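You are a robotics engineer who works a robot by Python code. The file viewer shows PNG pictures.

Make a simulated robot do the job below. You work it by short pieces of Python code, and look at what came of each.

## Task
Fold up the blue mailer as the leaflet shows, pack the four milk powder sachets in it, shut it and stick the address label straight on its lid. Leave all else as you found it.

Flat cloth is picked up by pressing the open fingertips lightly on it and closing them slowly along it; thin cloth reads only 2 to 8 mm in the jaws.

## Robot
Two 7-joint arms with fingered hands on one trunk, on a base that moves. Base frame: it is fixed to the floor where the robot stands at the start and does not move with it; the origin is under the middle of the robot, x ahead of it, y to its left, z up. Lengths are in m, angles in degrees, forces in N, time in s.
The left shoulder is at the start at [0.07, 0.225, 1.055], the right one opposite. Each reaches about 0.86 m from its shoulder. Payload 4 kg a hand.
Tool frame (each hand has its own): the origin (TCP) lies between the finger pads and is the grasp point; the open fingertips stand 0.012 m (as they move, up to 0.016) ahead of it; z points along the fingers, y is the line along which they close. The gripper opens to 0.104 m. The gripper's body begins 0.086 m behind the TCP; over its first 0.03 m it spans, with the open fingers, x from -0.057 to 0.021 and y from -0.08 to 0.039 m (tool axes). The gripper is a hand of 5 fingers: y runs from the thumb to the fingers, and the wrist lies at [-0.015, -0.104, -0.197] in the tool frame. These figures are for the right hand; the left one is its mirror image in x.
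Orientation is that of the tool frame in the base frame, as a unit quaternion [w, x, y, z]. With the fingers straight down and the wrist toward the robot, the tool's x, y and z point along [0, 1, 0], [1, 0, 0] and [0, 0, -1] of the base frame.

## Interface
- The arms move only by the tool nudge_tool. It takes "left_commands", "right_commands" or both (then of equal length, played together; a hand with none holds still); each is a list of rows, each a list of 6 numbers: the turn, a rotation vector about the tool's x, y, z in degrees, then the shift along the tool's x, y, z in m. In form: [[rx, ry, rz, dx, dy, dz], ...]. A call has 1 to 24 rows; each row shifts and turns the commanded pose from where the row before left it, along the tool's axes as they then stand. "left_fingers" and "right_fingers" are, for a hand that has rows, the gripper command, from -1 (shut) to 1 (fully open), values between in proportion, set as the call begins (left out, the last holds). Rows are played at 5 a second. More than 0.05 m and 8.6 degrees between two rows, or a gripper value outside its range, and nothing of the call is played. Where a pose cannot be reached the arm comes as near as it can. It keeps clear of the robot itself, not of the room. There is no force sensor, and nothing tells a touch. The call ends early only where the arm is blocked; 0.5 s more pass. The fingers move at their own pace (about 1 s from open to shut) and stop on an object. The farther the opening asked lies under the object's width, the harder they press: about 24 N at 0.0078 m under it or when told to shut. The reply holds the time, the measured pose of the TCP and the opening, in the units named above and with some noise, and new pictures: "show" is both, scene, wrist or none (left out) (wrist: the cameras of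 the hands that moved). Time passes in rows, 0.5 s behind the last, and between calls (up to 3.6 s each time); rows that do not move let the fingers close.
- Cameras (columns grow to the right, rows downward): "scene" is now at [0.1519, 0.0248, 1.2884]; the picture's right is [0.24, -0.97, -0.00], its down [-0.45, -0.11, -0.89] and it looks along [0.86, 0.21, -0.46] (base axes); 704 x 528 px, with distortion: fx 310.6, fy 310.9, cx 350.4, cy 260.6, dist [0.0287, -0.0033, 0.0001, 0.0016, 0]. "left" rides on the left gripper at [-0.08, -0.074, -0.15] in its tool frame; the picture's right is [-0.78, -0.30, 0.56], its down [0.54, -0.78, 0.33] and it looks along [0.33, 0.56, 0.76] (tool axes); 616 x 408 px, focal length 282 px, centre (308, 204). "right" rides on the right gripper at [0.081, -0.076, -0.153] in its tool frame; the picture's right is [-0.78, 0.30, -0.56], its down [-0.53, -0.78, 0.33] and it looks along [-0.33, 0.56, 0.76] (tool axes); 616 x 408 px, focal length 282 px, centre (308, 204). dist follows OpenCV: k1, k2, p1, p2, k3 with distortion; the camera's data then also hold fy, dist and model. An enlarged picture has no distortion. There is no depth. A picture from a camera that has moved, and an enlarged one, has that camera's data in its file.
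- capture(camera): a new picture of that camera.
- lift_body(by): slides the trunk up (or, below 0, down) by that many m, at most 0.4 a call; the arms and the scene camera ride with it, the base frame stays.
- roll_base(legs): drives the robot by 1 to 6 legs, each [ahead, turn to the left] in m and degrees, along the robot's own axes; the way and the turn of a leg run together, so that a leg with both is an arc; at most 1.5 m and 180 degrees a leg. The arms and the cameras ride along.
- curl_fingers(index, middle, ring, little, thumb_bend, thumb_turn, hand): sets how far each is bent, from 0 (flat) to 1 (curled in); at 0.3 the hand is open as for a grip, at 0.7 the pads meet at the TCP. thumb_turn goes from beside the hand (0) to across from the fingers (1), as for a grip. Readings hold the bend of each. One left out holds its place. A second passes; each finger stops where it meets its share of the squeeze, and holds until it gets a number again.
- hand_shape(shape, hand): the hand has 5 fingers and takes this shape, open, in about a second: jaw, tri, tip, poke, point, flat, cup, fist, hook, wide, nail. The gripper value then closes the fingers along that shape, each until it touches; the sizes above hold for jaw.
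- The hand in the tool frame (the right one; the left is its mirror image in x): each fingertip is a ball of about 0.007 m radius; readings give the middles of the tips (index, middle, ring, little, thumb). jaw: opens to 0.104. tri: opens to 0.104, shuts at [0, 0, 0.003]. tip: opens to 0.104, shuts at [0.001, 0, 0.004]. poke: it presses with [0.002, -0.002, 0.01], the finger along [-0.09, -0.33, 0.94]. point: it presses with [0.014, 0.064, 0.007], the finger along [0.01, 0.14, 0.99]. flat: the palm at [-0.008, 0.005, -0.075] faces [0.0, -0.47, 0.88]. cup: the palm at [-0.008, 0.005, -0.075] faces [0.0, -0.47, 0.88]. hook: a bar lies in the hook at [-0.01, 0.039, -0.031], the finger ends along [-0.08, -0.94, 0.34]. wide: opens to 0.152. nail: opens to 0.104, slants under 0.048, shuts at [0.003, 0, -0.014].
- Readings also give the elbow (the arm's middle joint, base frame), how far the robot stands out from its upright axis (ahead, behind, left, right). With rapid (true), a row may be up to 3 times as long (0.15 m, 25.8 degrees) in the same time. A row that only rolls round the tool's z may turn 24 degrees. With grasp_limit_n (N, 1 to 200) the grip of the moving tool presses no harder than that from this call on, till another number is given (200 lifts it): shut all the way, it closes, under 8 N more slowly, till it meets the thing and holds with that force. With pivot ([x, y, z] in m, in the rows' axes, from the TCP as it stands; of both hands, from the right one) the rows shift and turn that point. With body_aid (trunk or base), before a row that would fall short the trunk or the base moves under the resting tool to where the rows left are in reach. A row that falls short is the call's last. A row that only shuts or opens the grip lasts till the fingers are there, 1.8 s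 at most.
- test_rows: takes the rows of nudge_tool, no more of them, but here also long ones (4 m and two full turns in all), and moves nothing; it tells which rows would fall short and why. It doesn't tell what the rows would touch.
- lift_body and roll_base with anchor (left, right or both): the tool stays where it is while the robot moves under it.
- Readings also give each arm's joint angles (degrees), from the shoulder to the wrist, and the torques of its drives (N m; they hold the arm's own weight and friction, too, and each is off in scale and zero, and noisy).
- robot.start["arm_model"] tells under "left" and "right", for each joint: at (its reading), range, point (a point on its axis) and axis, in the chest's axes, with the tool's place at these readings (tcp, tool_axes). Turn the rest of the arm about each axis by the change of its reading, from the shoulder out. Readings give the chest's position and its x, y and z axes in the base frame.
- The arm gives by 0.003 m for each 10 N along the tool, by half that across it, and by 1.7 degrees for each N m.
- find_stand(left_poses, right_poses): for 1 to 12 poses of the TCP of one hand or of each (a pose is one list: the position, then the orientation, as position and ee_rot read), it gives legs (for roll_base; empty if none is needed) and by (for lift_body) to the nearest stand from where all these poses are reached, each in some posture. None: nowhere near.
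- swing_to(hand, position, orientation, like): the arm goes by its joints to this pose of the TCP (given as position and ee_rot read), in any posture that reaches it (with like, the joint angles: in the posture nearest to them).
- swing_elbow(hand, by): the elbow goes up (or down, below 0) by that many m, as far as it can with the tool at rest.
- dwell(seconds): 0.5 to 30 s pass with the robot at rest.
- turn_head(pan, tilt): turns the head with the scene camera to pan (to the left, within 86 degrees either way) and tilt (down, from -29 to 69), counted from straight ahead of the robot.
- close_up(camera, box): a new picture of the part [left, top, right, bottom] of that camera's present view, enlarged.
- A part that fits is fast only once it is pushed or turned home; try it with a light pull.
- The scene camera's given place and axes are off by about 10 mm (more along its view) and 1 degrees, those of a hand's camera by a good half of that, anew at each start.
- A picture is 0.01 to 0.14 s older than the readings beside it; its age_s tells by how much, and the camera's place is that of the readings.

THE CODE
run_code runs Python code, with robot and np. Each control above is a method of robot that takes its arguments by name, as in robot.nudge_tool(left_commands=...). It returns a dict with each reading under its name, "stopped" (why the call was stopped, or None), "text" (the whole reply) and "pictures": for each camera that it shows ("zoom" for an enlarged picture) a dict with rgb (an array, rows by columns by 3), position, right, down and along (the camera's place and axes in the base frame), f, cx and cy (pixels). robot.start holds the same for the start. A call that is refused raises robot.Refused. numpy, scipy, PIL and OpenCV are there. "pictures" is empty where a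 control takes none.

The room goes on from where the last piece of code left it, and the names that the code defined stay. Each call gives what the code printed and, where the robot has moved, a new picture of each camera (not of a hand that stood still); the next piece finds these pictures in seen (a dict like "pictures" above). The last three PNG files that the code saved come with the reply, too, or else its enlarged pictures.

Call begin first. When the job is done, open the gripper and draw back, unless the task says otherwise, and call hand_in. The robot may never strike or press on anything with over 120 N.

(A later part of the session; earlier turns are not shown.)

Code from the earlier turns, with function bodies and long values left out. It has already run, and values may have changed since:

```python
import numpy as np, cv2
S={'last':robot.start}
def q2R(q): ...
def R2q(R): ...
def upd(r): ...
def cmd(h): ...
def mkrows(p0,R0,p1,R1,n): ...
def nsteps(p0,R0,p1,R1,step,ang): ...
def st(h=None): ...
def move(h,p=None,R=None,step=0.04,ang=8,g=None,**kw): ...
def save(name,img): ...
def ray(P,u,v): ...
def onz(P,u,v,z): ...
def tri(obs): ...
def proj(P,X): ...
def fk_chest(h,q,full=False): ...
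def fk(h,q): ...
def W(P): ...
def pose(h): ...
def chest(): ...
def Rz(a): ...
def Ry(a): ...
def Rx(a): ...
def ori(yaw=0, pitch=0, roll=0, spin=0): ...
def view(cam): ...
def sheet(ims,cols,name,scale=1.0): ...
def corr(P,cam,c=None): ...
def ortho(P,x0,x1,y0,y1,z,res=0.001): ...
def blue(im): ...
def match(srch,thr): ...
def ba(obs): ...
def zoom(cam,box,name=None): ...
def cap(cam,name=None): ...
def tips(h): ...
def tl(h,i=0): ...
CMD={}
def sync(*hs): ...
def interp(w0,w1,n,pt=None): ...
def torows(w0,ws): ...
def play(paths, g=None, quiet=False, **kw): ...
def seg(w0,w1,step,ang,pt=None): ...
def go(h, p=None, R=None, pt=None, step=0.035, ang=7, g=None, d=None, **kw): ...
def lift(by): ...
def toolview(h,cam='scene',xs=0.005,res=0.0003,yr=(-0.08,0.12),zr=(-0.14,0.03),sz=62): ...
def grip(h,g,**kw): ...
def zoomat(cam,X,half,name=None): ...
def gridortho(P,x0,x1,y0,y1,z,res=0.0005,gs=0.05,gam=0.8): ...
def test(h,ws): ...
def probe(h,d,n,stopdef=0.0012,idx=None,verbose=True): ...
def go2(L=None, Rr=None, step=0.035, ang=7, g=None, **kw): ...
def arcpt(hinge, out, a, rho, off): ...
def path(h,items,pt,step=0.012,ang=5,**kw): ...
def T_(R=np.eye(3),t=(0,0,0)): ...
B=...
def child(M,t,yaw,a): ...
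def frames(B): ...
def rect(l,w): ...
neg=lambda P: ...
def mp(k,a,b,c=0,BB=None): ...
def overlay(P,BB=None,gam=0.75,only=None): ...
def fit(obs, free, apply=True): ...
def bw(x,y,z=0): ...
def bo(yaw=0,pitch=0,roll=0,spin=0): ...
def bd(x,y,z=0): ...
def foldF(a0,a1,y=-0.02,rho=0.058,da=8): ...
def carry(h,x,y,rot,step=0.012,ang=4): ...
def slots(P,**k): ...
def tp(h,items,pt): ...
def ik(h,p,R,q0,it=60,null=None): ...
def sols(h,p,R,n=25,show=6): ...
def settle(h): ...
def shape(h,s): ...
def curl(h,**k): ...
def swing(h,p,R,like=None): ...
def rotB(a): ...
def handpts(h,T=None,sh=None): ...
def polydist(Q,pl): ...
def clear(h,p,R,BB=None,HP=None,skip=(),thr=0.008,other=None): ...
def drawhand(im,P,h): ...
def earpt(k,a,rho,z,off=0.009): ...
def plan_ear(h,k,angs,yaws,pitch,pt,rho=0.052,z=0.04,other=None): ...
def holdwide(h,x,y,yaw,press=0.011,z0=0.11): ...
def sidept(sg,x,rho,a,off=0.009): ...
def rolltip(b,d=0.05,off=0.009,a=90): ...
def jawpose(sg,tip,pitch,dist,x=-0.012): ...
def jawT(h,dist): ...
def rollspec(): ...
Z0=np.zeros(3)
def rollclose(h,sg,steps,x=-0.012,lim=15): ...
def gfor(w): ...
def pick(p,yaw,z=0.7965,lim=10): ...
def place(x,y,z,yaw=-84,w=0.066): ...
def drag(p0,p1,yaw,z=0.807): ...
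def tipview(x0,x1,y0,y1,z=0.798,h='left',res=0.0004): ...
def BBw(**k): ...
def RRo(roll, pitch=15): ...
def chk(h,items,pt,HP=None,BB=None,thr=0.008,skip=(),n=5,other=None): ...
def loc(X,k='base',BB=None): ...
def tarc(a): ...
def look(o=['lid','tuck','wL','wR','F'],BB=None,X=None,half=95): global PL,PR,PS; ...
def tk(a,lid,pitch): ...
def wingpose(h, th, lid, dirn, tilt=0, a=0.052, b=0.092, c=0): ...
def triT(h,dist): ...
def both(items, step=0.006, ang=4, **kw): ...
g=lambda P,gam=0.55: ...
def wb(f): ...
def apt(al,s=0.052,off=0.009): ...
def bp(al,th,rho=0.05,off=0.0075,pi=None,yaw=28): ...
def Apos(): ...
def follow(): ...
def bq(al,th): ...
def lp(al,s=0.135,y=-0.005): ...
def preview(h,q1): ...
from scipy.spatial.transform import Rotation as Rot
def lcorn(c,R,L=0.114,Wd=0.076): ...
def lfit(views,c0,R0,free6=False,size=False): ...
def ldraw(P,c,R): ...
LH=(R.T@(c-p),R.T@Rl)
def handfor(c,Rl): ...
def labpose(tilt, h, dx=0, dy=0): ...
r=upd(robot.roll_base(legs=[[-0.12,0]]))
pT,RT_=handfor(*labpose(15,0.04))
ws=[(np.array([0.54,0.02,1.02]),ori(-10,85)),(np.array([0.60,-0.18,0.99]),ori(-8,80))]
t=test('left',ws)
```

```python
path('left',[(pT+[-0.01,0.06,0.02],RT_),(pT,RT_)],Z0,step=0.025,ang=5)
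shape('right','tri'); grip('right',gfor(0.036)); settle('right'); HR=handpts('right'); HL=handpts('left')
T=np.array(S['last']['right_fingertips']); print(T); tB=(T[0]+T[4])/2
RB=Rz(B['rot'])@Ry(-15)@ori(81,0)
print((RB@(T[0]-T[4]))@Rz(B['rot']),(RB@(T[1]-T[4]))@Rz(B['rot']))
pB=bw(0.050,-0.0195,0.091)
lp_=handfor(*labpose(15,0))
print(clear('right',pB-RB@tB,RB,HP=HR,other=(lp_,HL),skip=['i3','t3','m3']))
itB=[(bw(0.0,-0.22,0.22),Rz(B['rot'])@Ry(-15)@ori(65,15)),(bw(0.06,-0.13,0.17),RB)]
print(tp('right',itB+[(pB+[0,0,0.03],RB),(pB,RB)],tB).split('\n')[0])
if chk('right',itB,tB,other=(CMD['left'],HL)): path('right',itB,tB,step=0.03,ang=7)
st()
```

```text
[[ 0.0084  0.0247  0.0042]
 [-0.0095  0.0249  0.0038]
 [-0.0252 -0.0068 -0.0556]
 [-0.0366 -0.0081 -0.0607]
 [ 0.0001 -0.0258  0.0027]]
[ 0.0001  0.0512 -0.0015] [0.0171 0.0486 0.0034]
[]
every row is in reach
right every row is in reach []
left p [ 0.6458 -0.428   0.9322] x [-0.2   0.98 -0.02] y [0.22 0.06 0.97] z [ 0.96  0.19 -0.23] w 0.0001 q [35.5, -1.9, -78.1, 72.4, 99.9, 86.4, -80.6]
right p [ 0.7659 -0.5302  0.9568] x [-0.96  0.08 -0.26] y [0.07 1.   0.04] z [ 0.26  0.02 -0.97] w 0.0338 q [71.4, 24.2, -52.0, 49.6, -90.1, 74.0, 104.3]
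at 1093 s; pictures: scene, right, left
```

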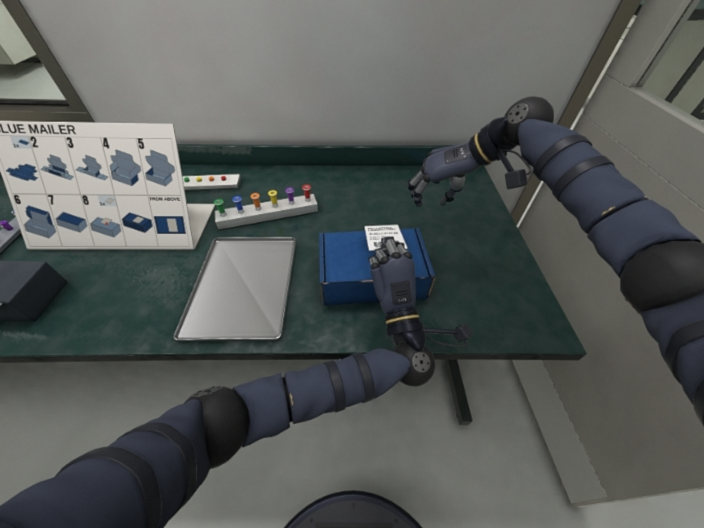

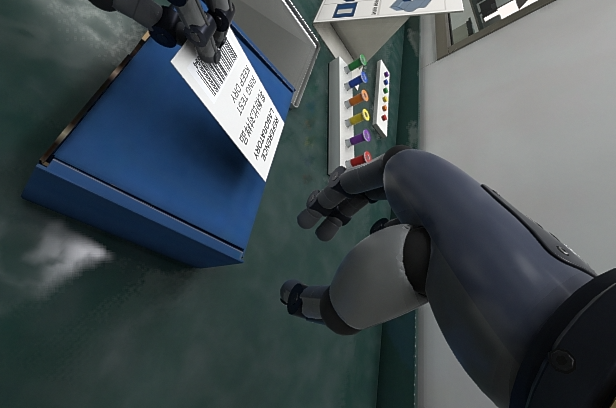

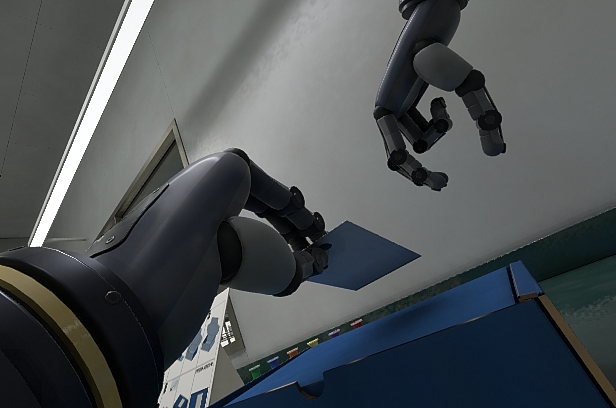

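```python
zs=zoomat('scene',bw(0,0,0.08),50); zr=zoom('right',[10,0,415,275]); zl=zoom('left',[270,190,616,408])
save('a.png',g(zs,0.7)); save('b.png',g(zr,0.6)); save('c.png',g(zl,0.55))
```

```text
at 1093 s; pictures: a.png, b.png, c.png
```

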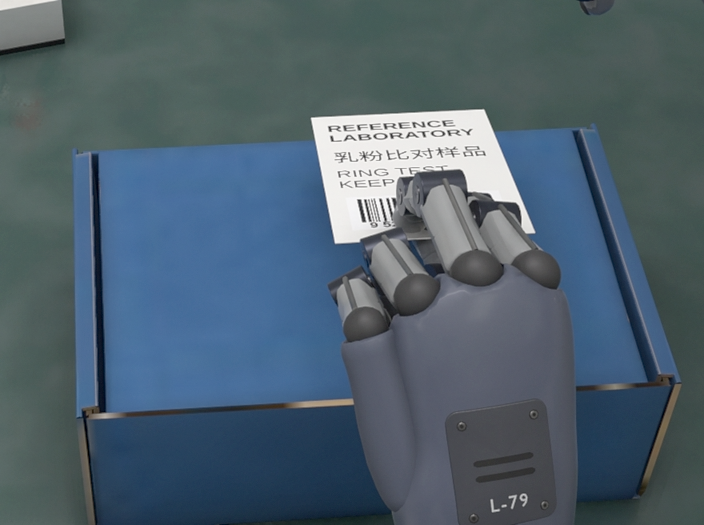

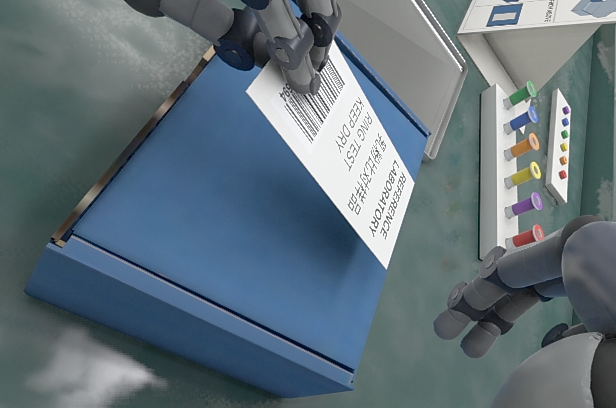

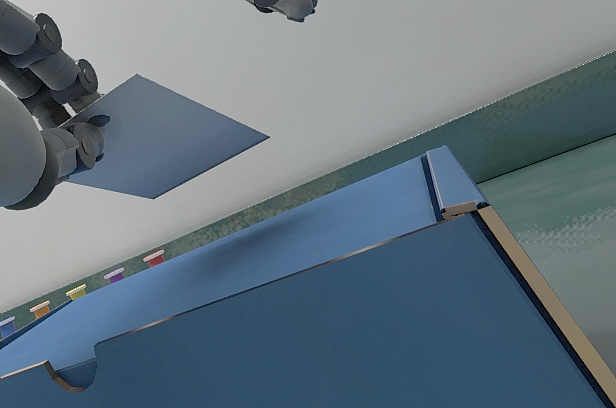

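```python
obs=[(zs,'sL',0.083,-0.078,75,152),(zs,'sR',0.083,0.078,595,127),(zs,'sL',0.083,0.078,79,416),(zs,'sR',0.083,-0.078,678,383),(zs,'lid',0,0.11,99,153),(zs,'lid',0,-0.11,573,130),
(zr,'sR',0.083,-0.078,49,243),(zr,'sR',0.083,0.078,353,388),(zr,'sR',0,-0.078,25,290),(zr,'sL',0.083,-0.078,431,134),(zl,'sR',0.083,-0.078,487,204),(zl,'sR',0.083,0.078,445,147),(zl,'F',0.081,0.011,96,346),(zl,'F',0.081,-0.011,48,363)]
fit([o for o in obs if o[0] is zs],['x','y','rot'],apply=False); fit([o for o in obs if o[0] is zr],['x','y','rot'],apply=False)
fit(obs,['x','y','rot'])
c0,R0=labpose(15,0.04)
vs=(zs,[(335,243),(535,232),(484,110),(311,118)]); vr=(zr,[None,(247,91),(387,269),(415,182)]); vl=(zl,[None,(137,74),(269,137),(154,198)])
lfit([vs,vr],c0,R0,free6=True)
c,Rl=lfit([vs,vr,vl],c0,R0,free6=True)
p,R=pose('left'); print(LH[0].round(4),(R.T@(c-p)).round(4)); print(np.array([loc(x) for x in lcorn(c,Rl)]).round(4))
```

```text
{'x': 0.6888, 'y': -0.4058, 'rot': 4.3403} res mm [ 0.  -1.2  0.  -0.6 -0.1  1.4  1.   1.5  0.2 -1.2 -1.1 -0.5]
{'x': 0.691, 'y': -0.4031, 'rot': 4.4679} res mm [ 0.5 -0.1  0.6 -0.6 -0.9  0.3  0.2  0.3]
{'x': 0.6902, 'y': -0.4045, 'rot': 4.4536} res mm [-1.3 -1.9 -1.7 -1.7 -1.1  0.5 -0.5  0.2 -1.2 -2.  -2.7 -1.6 -2.3  0.6 -0.6  0.4 -4.   1.2 -0.7  0.6 -2.9 -4.5 -2.1 -4.9 -0.5 -4.  -1.4 -3.8]
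c [ 0.6891 -0.425   0.919 ] ypr [ 2.6 17.5 -1.7] size [0.114 0.076] res [-0.3 -0.5  0.2 -0.4 -0.6 -1.3 -0.8 -0.8 -0.9 -0.2 -0.8  0.2 -1.2  0.5]
c [ 0.6907 -0.4244  0.9161] ypr [ 2.5 17.5 -1.2] size [0.114 0.076] res [-1.2  0.1 -1.2  0.9 -1.6  0.3 -1.5 -0.  -0.8  2.8 -1.9  1.5 -1.8  2.4 -1.6 -2.6 -0.3 -2.  -2.2 -1.4]
[-0.0042 -0.0029  0.051 ] [-0.0049 -0.0057  0.0472]
[[-0.0543  0.02    0.1505]
 [-0.0564 -0.0559  0.152 ]
 [ 0.0522 -0.0597  0.1176]
 [ 0.0543  0.0163  0.1161]]
at 1093 s; pictures: none, as the robot has not moved
```

```python
c,Rl=lfit([vs,vr],c0,R0,free6=True); B.update(x=0.6897,y=-0.4047,rot=4.4)
p,R=CMD['left']; LH=(R.T@(c-p),R.T@Rl)
for t in (14,15,16,17):
    p_,R_=handfor(*labpose(t,0)); print(t,clear('left',p_,R_,HP=HL,thr=0.012),p_.round(3))
TILT=16
go('left',*handfor(*labpose(TILT,0.006)),step=0.008,ang=3); print((pose('left')[0]-CMD['left'][0]).round(4))
zs=zoomat('scene',bw(0,0,0.08),50); zr=zoom('right',[10,0,415,275]); zl=zoom('left',[270,150,616,380])
save('a.png',g(zs,0.7)); save('b.png',g(zr,0.6)); save('c.png',g(zl,0.55))
```

```text
c [ 0.6891 -0.425   0.919 ] ypr [ 2.6 17.5 -1.7] size [0.114 0.076] res [-0.3 -0.5  0.2 -0.4 -0.6 -1.3 -0.8 -0.8 -0.9 -0.2 -0.8  0.2 -1.2  0.5]
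14 ['F-t2 -2', 'lid-t2 3', 'tuck-t2 3'] [ 0.646 -0.43   0.889]
15 ['F-t2 0', 'lid-t2 5', 'tuck-t2 5'] [ 0.646 -0.43   0.891]
16 ['F-t2 2', 'lid-t2 7', 'tuck-t2 7'] [ 0.647 -0.43   0.892]
17 ['F-t2 5', 'lid-t2 9', 'tuck-t2 9'] [ 0.647 -0.43   0.894]
[ 0.0002  0.0025 -0.0022]
at 1095 s; pictures: scene, left, a.png, b.png, c.png
```

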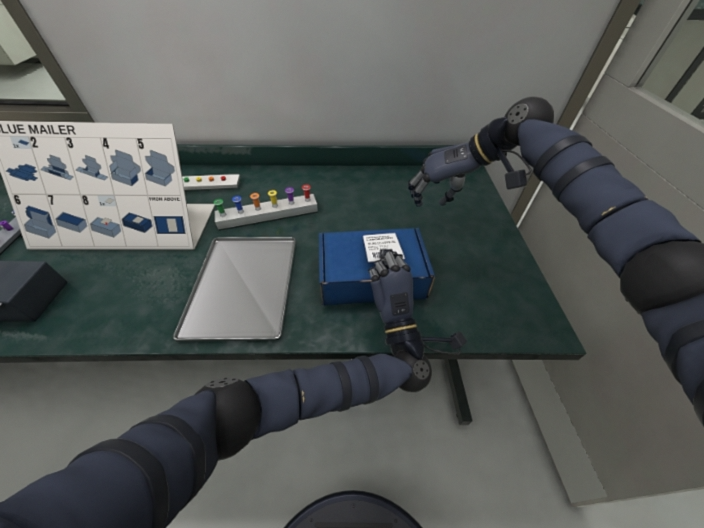

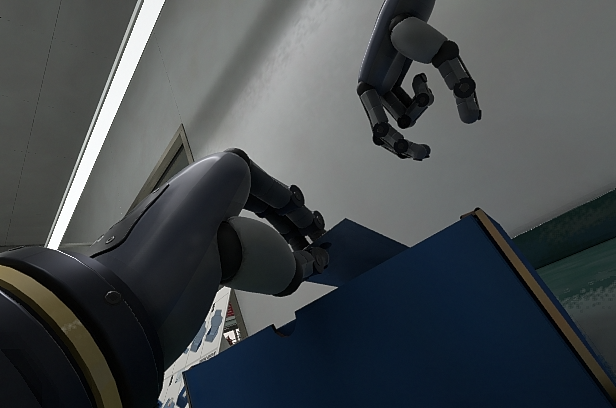

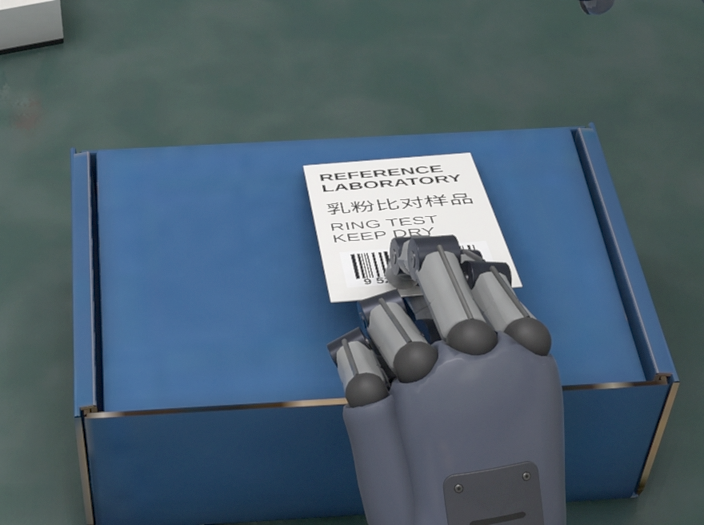

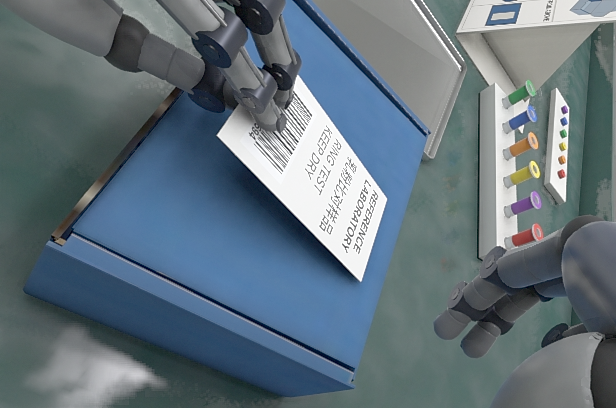

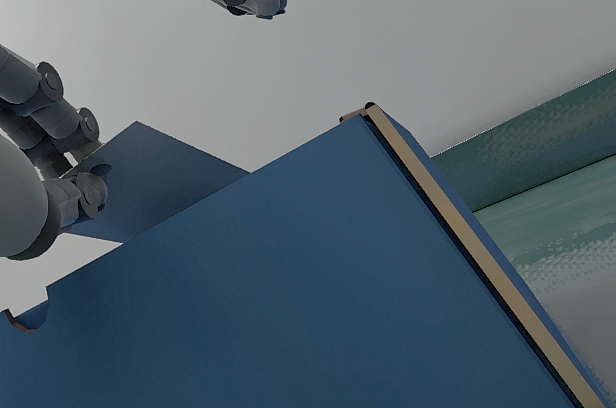

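```python
vs=(zs,[(330,302),(523,286),(470,152),(303,165)]); vr=(zr,[None,(217,135),(361,281),(387,199)])
c,Rl=lfit([vs,vr],*labpose(16,0.006),free6=True); print(np.array([loc(x) for x in lcorn(c,Rl)]).round(4))
obs=[(zs,'sL',0.083,-0.078,73,152),(zs,'sR',0.083,0.078,594,126),(zs,'sL',0.083,0.078,77,415),(zs,'sR',0.083,-0.078,677,381),(zs,'lid',0,0.11,97,152),(zs,'lid',0,-0.11,571,129)]
fit(obs,['x','y','rot'],apply=False)
# far edge against the hinge line, in the scene picture alone
a,b=onz(zs,303,165,0.869),onz(zs,470,152,0.869); h0,h1=onz(zs,97,152,0.864),onz(zs,571,129,0.864)
print(np.degrees(np.arctan2(*(a-b)[[1,0]]))-90,np.degrees(np.arctan2(*(h0-h1)[[1,0]]))-90)
```

```text
c [ 0.6914 -0.4248  0.8858] ypr [ 3.6 15.6 -2.7] size [0.114 0.076] res [ 0.2 -0.1 -0.1  0.  -0.1 -0.  -0.2  0.2 -0.1 -0.3  0.2  0.8  0.1 -0.2]
[[-0.0547  0.0185  0.1174]
 [-0.0547 -0.0574  0.1209]
 [ 0.055  -0.0589  0.0902]
 [ 0.0551  0.017   0.0868]]
{'x': 0.6889, 'y': -0.4056, 'rot': 4.4026} res mm [ 0.1 -1.4 -0.3 -0.7  0.   1.5  0.8  1.7  0.3 -1.  -0.9 -0.6]
6.856640389137823 4.529765141882507
at 1095 s; pictures: none, as the robot has not moved
```

```python
p,R=CMD['left']; LH=(R.T@(c-p),R.T@Rl)
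go('left',*handfor(*labpose(TILT,0.004)),step=0.004,ang=1.5); upd(robot.dwell(seconds=0.5)); print((pose('left')[0]-CMD['left'][0]).round(4))
zs=zoomat('scene',bw(0,0,0.08),50); zr=zoom('right',[10,0,415,275])
save('a.png',g(zs,0.7)); save('b.png',g(zr,0.6))
```

```text
[ 0.0008  0.0016 -0.0013]
at 1096 s; pictures: scene, left, a.png, b.png
```

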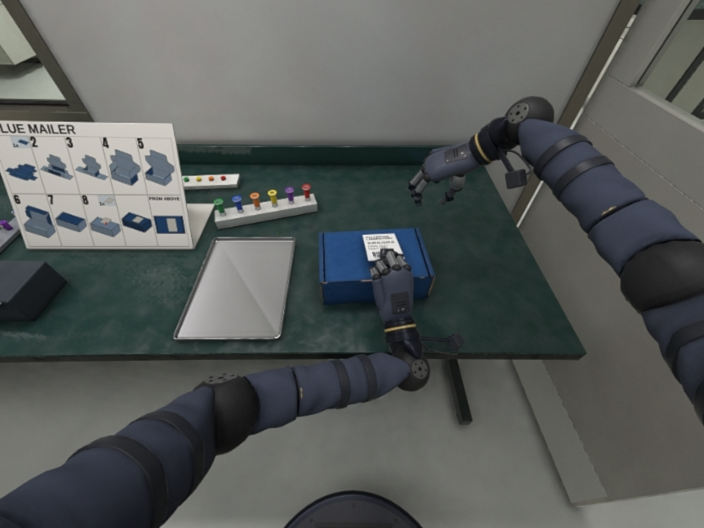

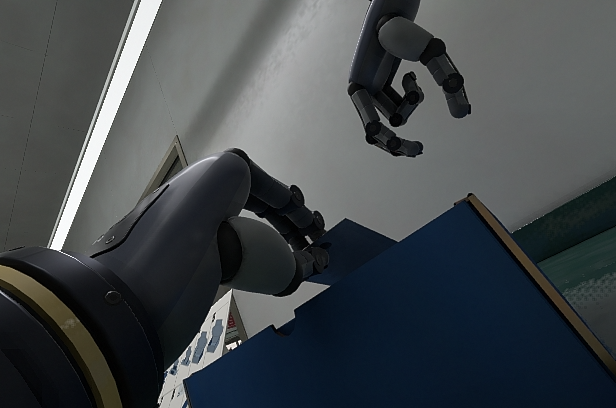

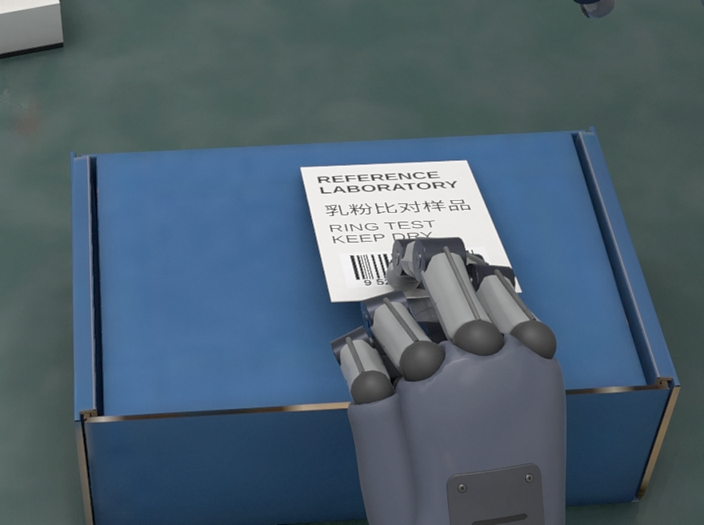

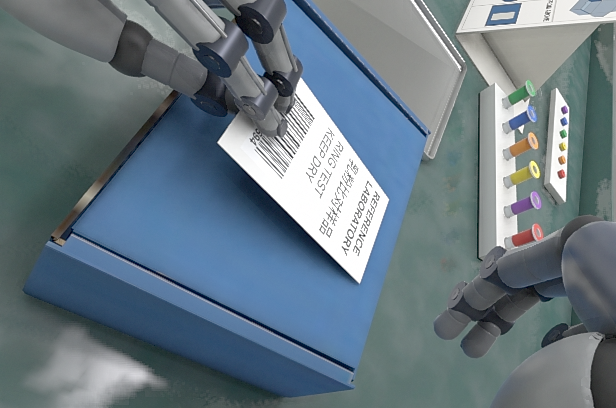

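```python
vs=(zs,[(331,302),(522,291),(466,160),(300,167)]); vr=(zr,[None,(217,141),(359,283),(389,200)])
c,Rl=lfit([vs,vr],*labpose(16,0.004),free6=True); X=np.array([loc(x) for x in lcorn(c,Rl)]); print(X.round(4))
yaw_err=Rot.from_matrix(Rl).as_euler('ZYX',degrees=True)[0]-B['rot']; print(yaw_err)
if abs(yaw_err)<1.0:
    hfar=X[2:,2].mean()-0.082
    go('left',d=[0,0,-max(0,hfar)],step=0.002)
    it=[(bw(0.056,-0.06,0.14),RB),(bw(0.050,-0.019,0.108),RB)]
    if chk('right',it,tB,other=(CMD['left'],HL)): path('right',it,tB,step=0.02)
zs=zoomat('scene',bw(0,0,0.08),50); save('a.png',g(zs,0.7)); print([loc(x).round(4) for x in tips('right')[[0,1,4]]])
```

```text
c [ 0.6931 -0.4242  0.8841] ypr [ 4.3 16.   0.1] size [0.114 0.076] res [-0.2 -0.3 -0.   0.4  0.2 -0.  -0.1  0.1  0.1  0.   0.3  0.5 -0.3 -0.4]
[[-0.0528  0.0184  0.118 ]
 [-0.053  -0.0576  0.1178]
 [ 0.0566 -0.0578  0.0863]
 [ 0.0568  0.0182  0.0865]]
-0.1177352044345703
right every row is in reach []
[array([0.0518, 0.005 , 0.1067]), array([0.0688, 0.0024, 0.1117]), array([ 0.0517, -0.0462,  0.1082])]
at 1099 s; pictures: scene, right, left, a.png
```

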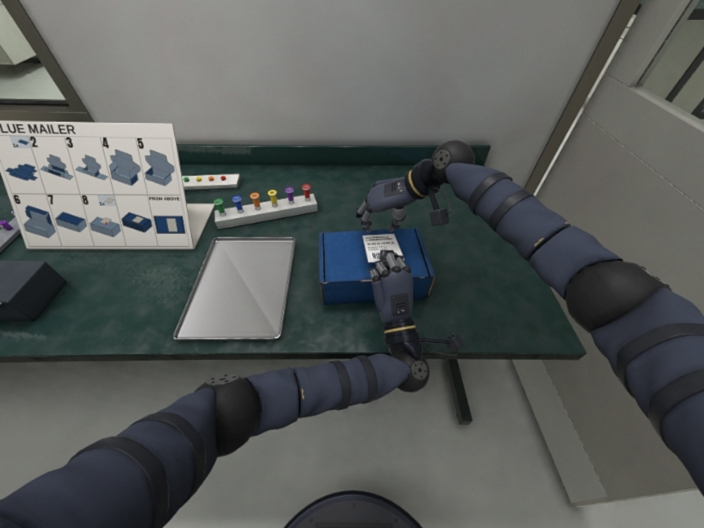

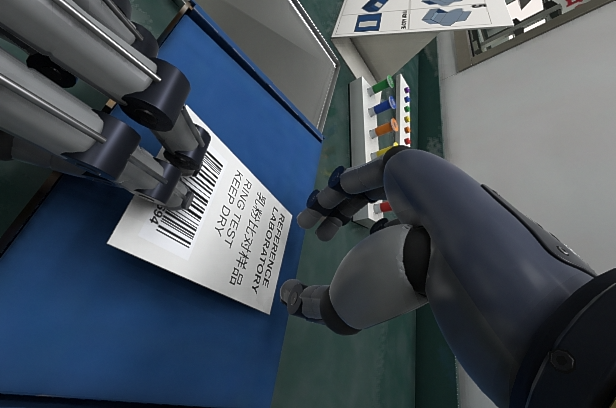

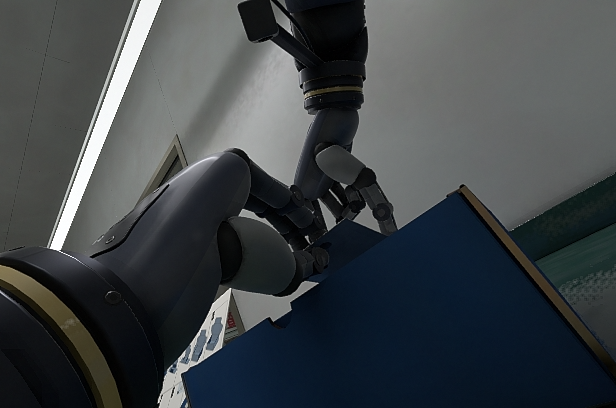

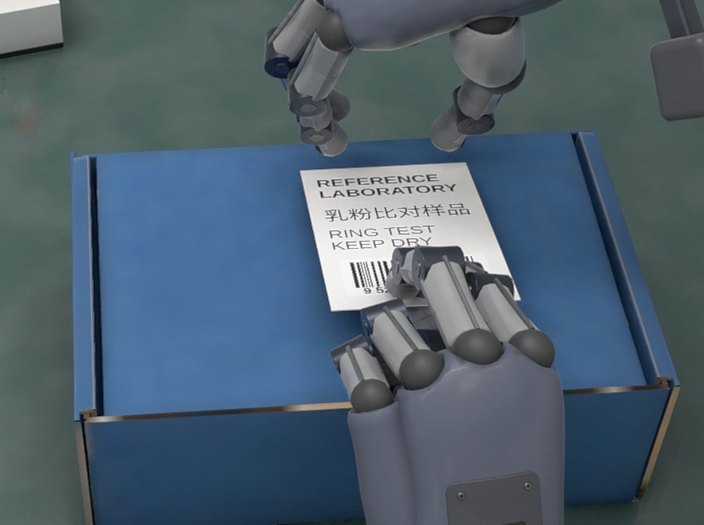

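```python
go('right',bw(0.046,-0.0185,0.098),pt=tB,step=0.005)
for z in (0.093,0.090):
    go('right',bw(0.046,-0.0185,z),pt=tB,step=0.003,quiet=True); print(z,(pose('right')[0]-CMD['right'][0]).round(4),[loc(x).round(4) for x in tips('right')[[0,4]]])
print(S['last']['left_bend'])
curl('left',index=0.52,middle=0.52); print(S['last']['left_bend'],S['last']['left_fingertips'])
zs=zoomat('scene',bw(0,0,0.08),50); save('a.png',g(zs,0.7))
```

```text
0.093 [0.0028 0.0002 0.0022] [array([0.0489, 0.0071, 0.0945]), array([ 0.0488, -0.0441,  0.0958])]
0.09 [0.003  0.0005 0.005 ] [array([0.0491, 0.0074, 0.0943]), array([ 0.049 , -0.0438,  0.0956])]
[0.71, 0.71, 1.0, 1.0, 0.7, 1.0]
[0.54, 0.54, 1.0, 1.0, 0.74, 1.0] [[-0.0117, 0.0278, 0.0041], [0.0068, 0.028, 0.0034], [0.0256, -0.0031, -0.0654], [0.0362, -0.0061, -0.0712], [0.0013, -0.0063, 0.0033]]
at 1104 s; pictures: scene, right, left, a.png
```

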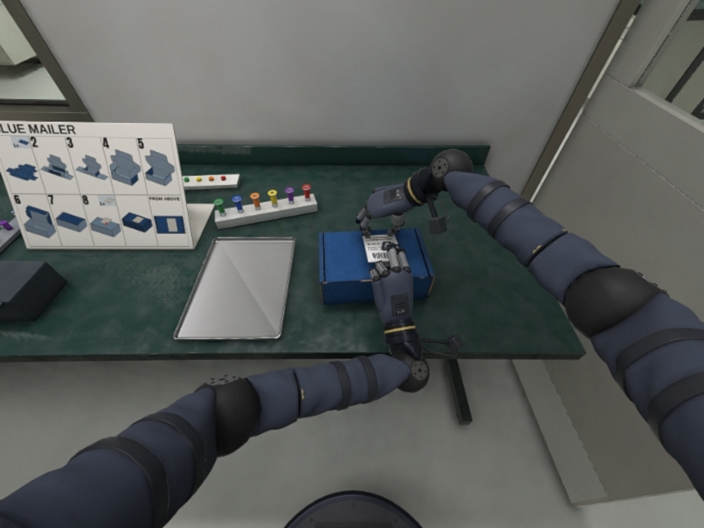

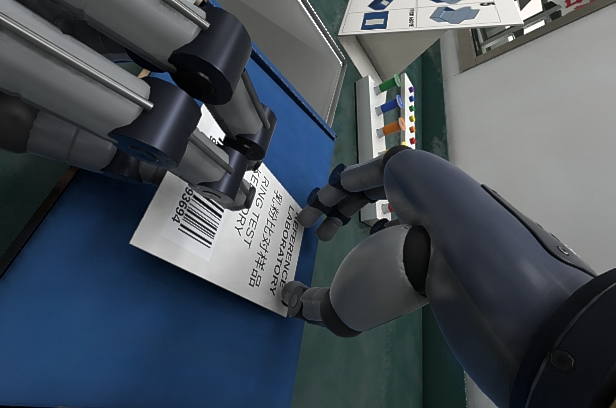

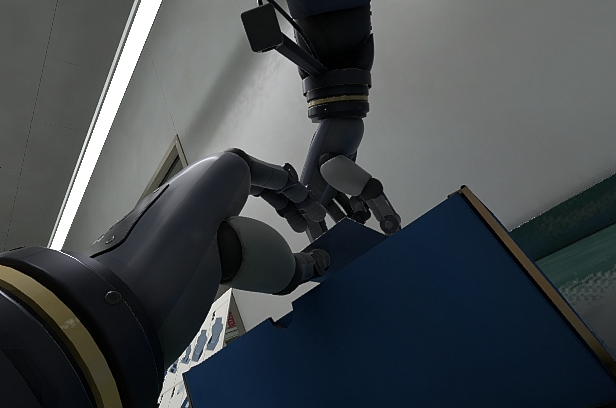

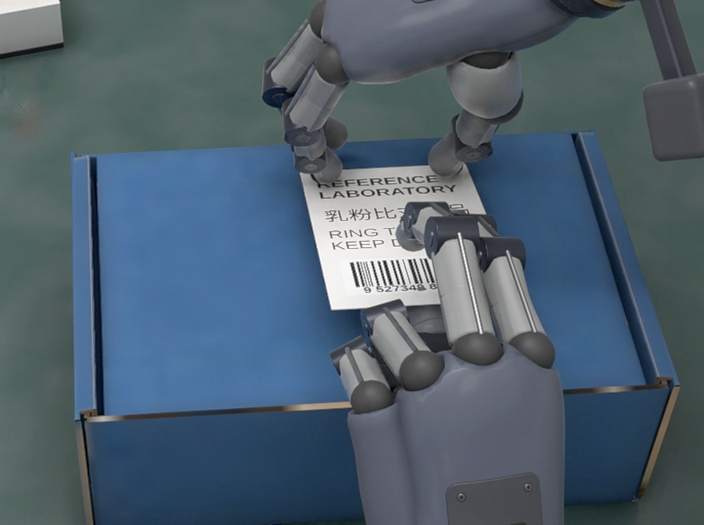

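```python
go('left',d=bd(-0.012,0,0),step=0.002); go('left',d=bd(-0.02,0,0.001),step=0.003)
zs=zoomat('scene',bw(0,0,0.08),50); save('a.png',g(zs,0.7)); print((pose('right')[0]-CMD['right'][0]).round(4),[loc(x).round(4) for x in tips('right')[[0,4]]])
```

```text
[ 0.002  -0.0009  0.0018] [array([0.0487, 0.0059, 0.0926]), array([ 0.0471, -0.0454,  0.0927])]
at 1108 s; pictures: scene, left, a.png
```

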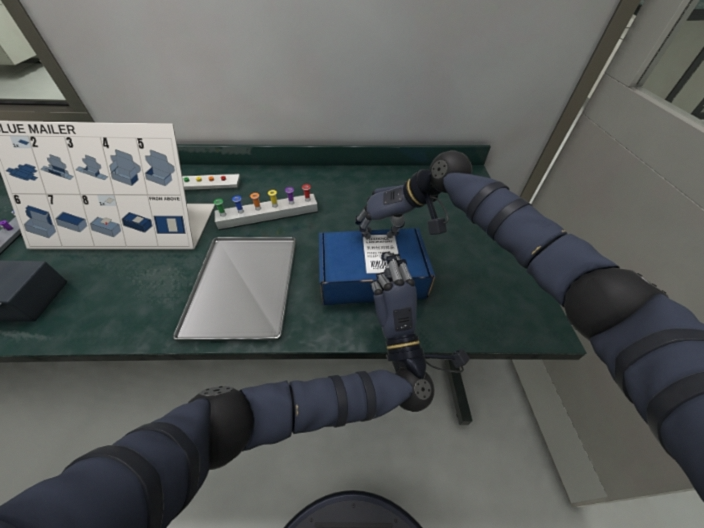

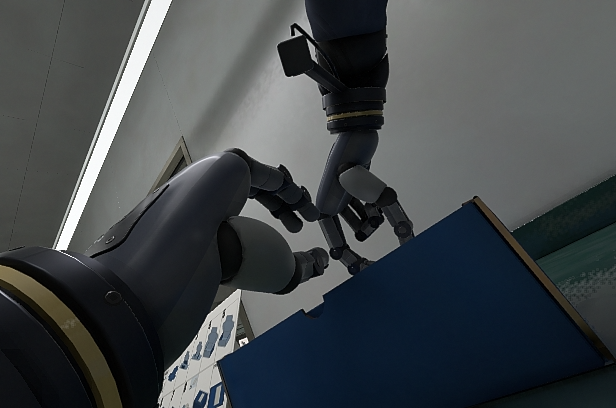

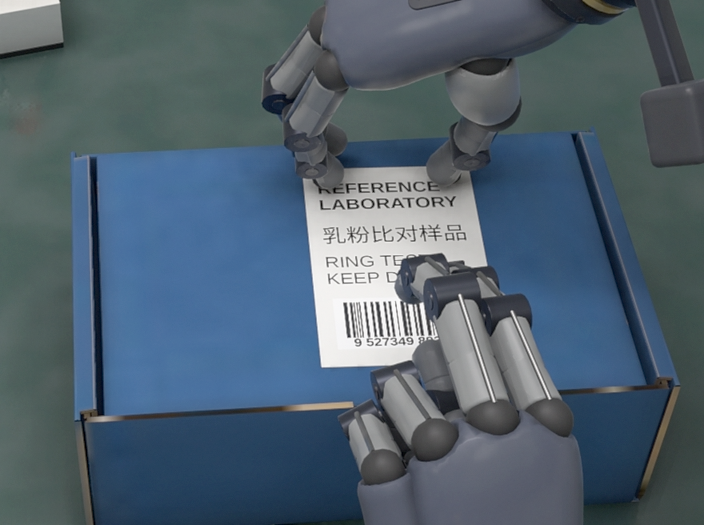

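```python
ws=[(CMD['left'][0]+bd(-0.04,0.0,0.03),CMD['left'][1]),(np.array([0.56,-0.22,0.97]),ori(-10,70))]
print(test('left',ws).split('\n')[0]); path('left',ws,Z0,step=0.025)
zs=zoomat('scene',bw(0,0,0.08),42); save('a.png',g(zs,0.7)); zr=zoom('right',[0,100,420,380]); save('b.png',g(zr,0.7))
```

```text
every row is in reach
at 1110 s; pictures: scene, left, a.png, b.png
```

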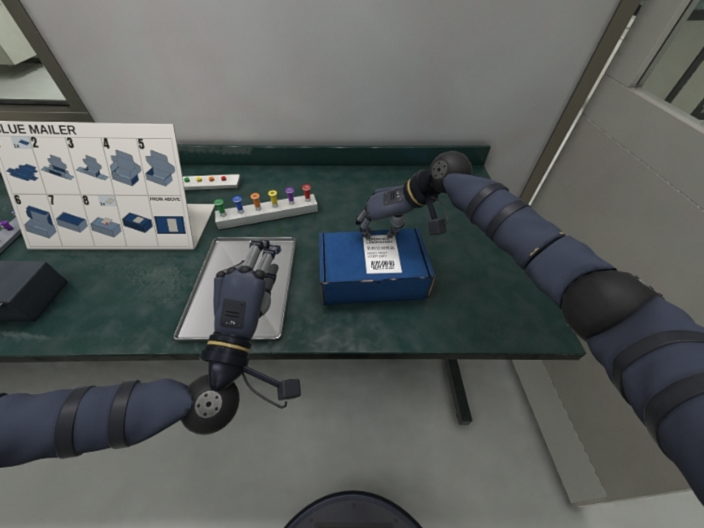

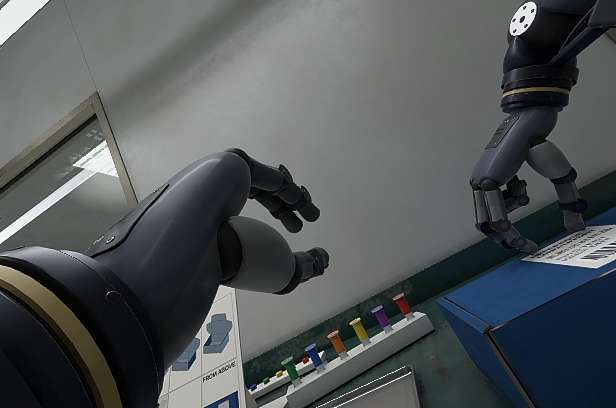

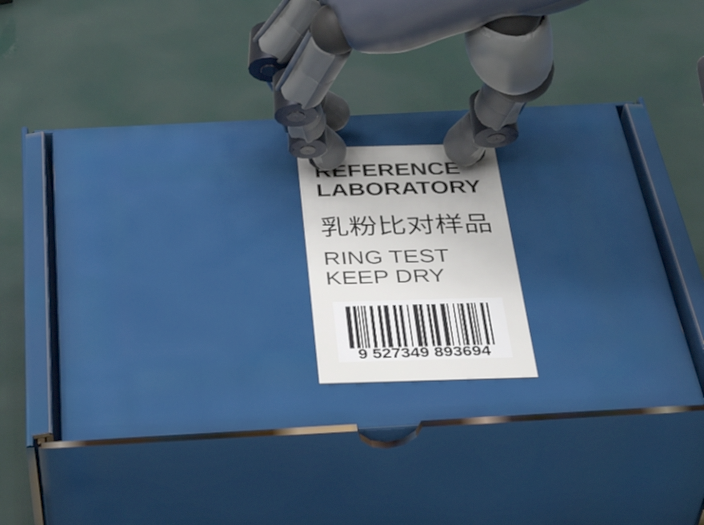

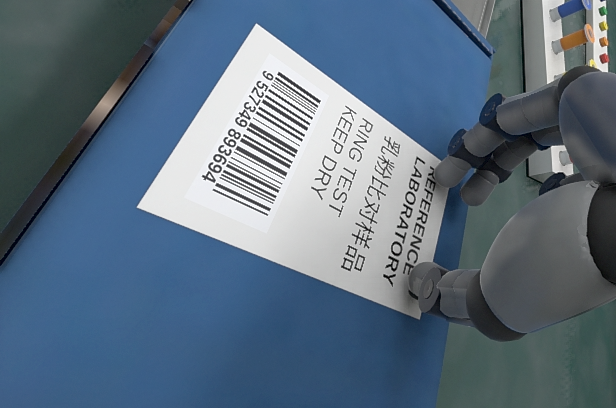

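```python
vs=(zs,[(319,383),(538,377),(494,145),None]); vr=(zr,[(256,24),(137,206),(420,320),None])
Rlid=Rz(B['rot'])@Ry(-2)
for v in ([vs],[vr],[vs,vr]):
    c,Rl=lfit(v,bw(0,-0.02,0.081),Rlid)
c,Rl=lfit([vs,vr],bw(0,-0.02,0.081),Rlid,free6=True); print(np.array([loc(x) for x in lcorn(c,Rl)]).round(4))
a,b=onz(zs,52,446,0.863),onz(zs,700,408,0.863); print('front wall',np.degrees(np.arctan2(*(a-b)[[1,0]]))-90)
a,b=onz(zs,53,131,0.864),onz(zs,616,105,0.864); print('hinge',np.degrees(np.arctan2(*(a-b)[[1,0]]))-90)
a,b=onz(zs,319,383,0.860),onz(zs,538,377,0.860); print('label near',np.degrees(np.arctan2(*(a-b)[[1,0]]))-90)
a,b=onz(zs,494,145,0.864),onz(zs,538,377,0.860); print('label right',np.degrees(np.arctan2(*(a-b)[[1,0]])))
a,b=onz(zr,185,2,0.863),onz(zr,3,245,0.863); print('front wall (hand cam)',np.degrees(np.arctan2(*(a-b)[[1,0]]))-90)
```

```text
c [ 0.6963 -0.4248  0.8585] ypr [ 2.4 -2.   0. ] size [0.114 0.076] res [ 0.3  0.1 -0.4  0.2  0.1 -0.3]
c [ 0.6921 -0.4217  0.865 ] ypr [ 2.4 -2.   0. ] size [0.114 0.076] res [ 0.3 -0.2 -0.1  0.3 -0.2 -0.1]
c [ 0.6916 -0.4226  0.8651] ypr [ 2.4 -2.   0. ] size [0.114 0.076] res [-1.4 -0.5 -1.2 -0.4 -1.  -1.9 -0.6  0.  -1.5  1.  -0.8  0.7]
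c [ 0.6915 -0.4226  0.8649] ypr [ 2.4 -1.1 -0.7] size [0.114 0.076] res [-1.3 -0.5 -1.  -1.1 -1.  -1.5 -0.6 -0.1 -1.2  0.8 -1.3  0.7]
[[-0.0552  0.022   0.0813]
 [-0.0579 -0.054   0.0823]
 [ 0.056  -0.058   0.0845]
 [ 0.0587  0.018   0.0836]]
front wall 4.6194344940275585
hinge 4.370382030817979
label near 2.425905055839351
label right 2.6264088458092525
front wall (hand cam) 4.159091050049213
at 1110 s; pictures: none, as the robot has not moved
```

```python
p,R=CMD['right']; ctr=bw(0.0,-0.019,0.083); pt=R.T@(ctr-p)
go('right',ctr,Rz(2.2)@R,pt=pt,step=0.001,ang=0.5,quiet=True); print((pose('right')[0]-CMD['right'][0]).round(4),[loc(x).round(4) for x in tips('right')[[0,4]]])
zs=zoomat('scene',bw(0,0,0.08),42); save('a.png',g(zs,0.7))
```

```text
[0.0015 0.0002 0.0006] [array([0.0473, 0.0088, 0.0912]), array([ 0.0485, -0.0425,  0.091 ])]
at 1112 s; pictures: scene, a.png
```

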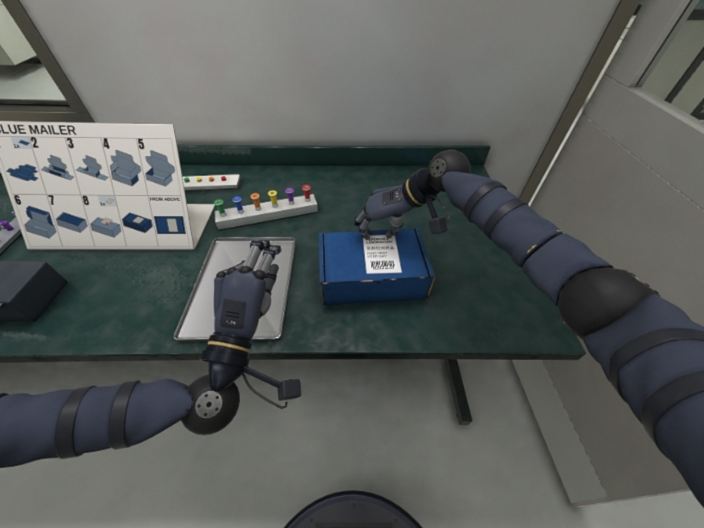

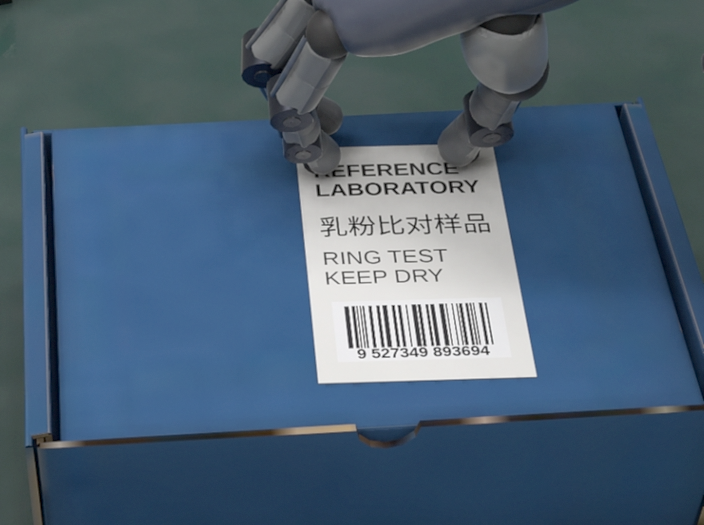

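```python
def press(x,y,depth=0.0035):
    zc=0.0915-0.035*(0.048-x)   # fingertip centres when touching
    go('right',bw(x,y,zc+0.009),RB,pt=tB,step=0.012,quiet=True)
    go('right',bw(x,y,zc-depth),pt=tB,step=0.004,quiet=True); upd(robot.dwell(seconds=0.8))
    print(x,y,(pose('right')[0]-CMD['right'][0]).round(4),[loc(t).round(4) for t in tips('right')[[0,4]]])
    go('right',d=[0,0,0.009+depth],step=0.006,quiet=True)
go('right',d=[0,0,0.009],step=0.005)
for x in (0.042,0.014,-0.016,-0.045): press(x,-0.018)
zs=zoomat('scene',bw(0,0,0.08),50); save('a.png',g(zs,0.7))
```

```text
0.042 -0.018 [ 0.0017 -0.0001  0.0026] [array([0.0427, 0.0079, 0.0896]), array([ 0.0439, -0.0441,  0.0907])]
0.014 -0.018 [0.0033 0.0006 0.004 ] [array([0.0162, 0.0085, 0.0902]), array([ 0.0167, -0.0443,  0.0928])]
-0.016 -0.018 [0.0019 0.0007 0.0027] [array([-0.0151,  0.0088,  0.0879]), array([-0.0147, -0.044 ,  0.0903])]
-0.045 -0.018 [0.0025 0.0009 0.0026] [array([-0.0431,  0.0091,  0.0856]), array([-0.0418, -0.0423,  0.0879])]
at 1128 s; pictures: scene, right, a.png
```

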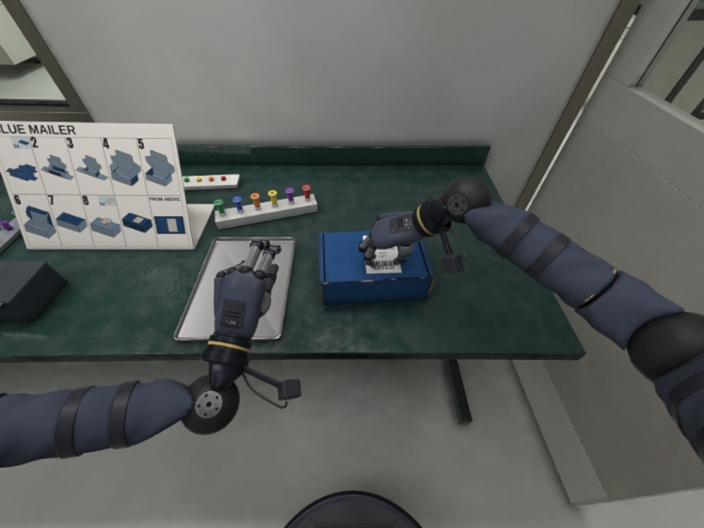

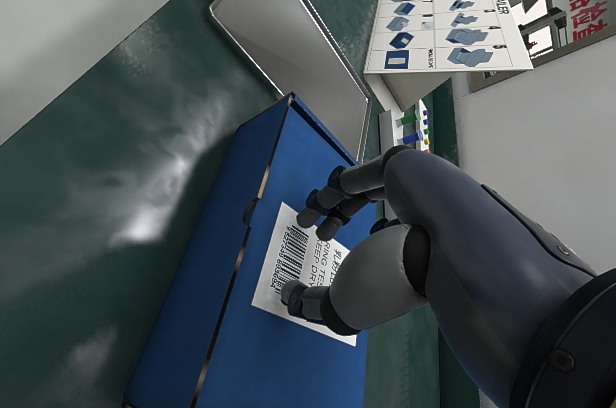

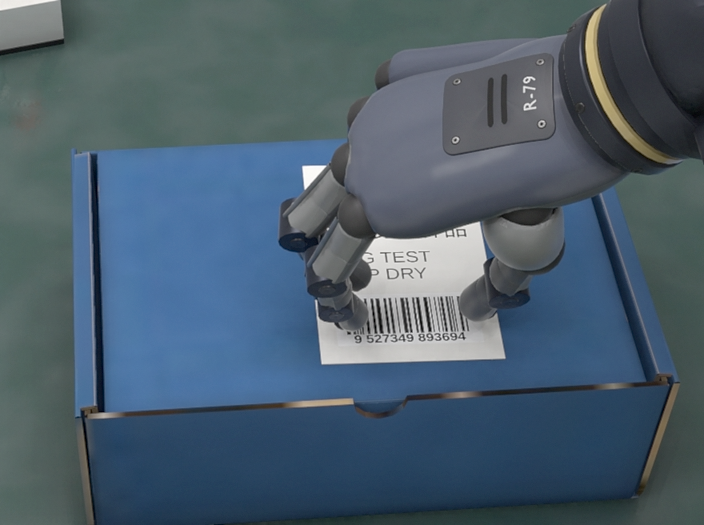

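```python
RB=Rz(B['rot'])@Rx(2.5)@Ry(-15)@ori(81,0); print((RB@(T[0]-T[4]))@Rz(B['rot']))
for x in (-0.045,-0.016,0.014,0.042): press(x,-0.019,0.004)
go('right',bw(0.0,-0.019,0.102),pt=tB,step=0.012); grip('right',gfor(0.004)); settle('right')
T2=np.array(S['last']['right_fingertips']); tB=(T2[0]+T2[4])/2
for x in (0.03,0.0,-0.03): press(x,-0.019,0.005)
zs0=zoomat('scene',bw(0,0,0.08),50)
zc=0.0915-0.035*(0.048+0.03)
go('right',bw(-0.03,-0.027,zc+0.008),pt=tB,step=0.008); go('right',bw(-0.03,-0.027,zc-0.002),pt=tB,step=0.004,quiet=True); print((pose('right')[0]-CMD['right'][0]).round(4))
go('right',d=bd(0,0.012,0),step=0.002,quiet=True); print((pose('right')[0]-CMD['right'][0]).round(4)); go('right',d=[0,0,0.02],step=0.006)
ws=[(bw(-0.03,-0.12,0.17),RB),(np.array([0.60,-0.64,1.02]),ori(60,25))]
print(test('right',ws).split('\n')[0]); path('right',ws,Z0,step=0.03)
zs=zoomat('scene',bw(0,0,0.08),50); save('a.png',g(zs,0.7)); save('b.png',g(zs0,0.7))
```

```text
[0.0001 0.0512 0.0007]
-0.045 -0.019 [0.0028 0.0002 0.0035] [array([-0.0425,  0.0075,  0.0871]), array([-0.0419, -0.0448,  0.0871])]
-0.016 -0.019 [0.0028 0.0003 0.0041] [array([-0.0136,  0.0076,  0.0887]), array([-0.0125, -0.0445,  0.0891])]
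0.014 -0.019 [0.0028 0.0017 0.0046] [array([0.0165, 0.0089, 0.0903]), array([ 0.0167, -0.0438,  0.0908])]
0.042 -0.019 [0.0027 0.0011 0.0055] [array([0.0443, 0.0084, 0.0921]), array([ 0.0445, -0.0443,  0.0928])]
0.03 -0.019 [0.0032 0.0004 0.004 ] [array([ 0.0295, -0.0089,  0.0886]), array([ 0.0357, -0.0285,  0.0906])]
0.0 -0.019 [0.0021 0.0008 0.0051] [array([-0.0013, -0.0081,  0.0885]), array([ 0.0045, -0.0281,  0.0907])]
-0.03 -0.019 [0.0031 0.0017 0.0049] [array([-0.0303, -0.0075,  0.0875]), array([-0.0239, -0.0266,  0.09  ])]
[0.0025 0.0007 0.0026]
[0.0029 0.0012 0.0017]
every row is in reach
at 1167 s; pictures: scene, right, a.png, b.png
```

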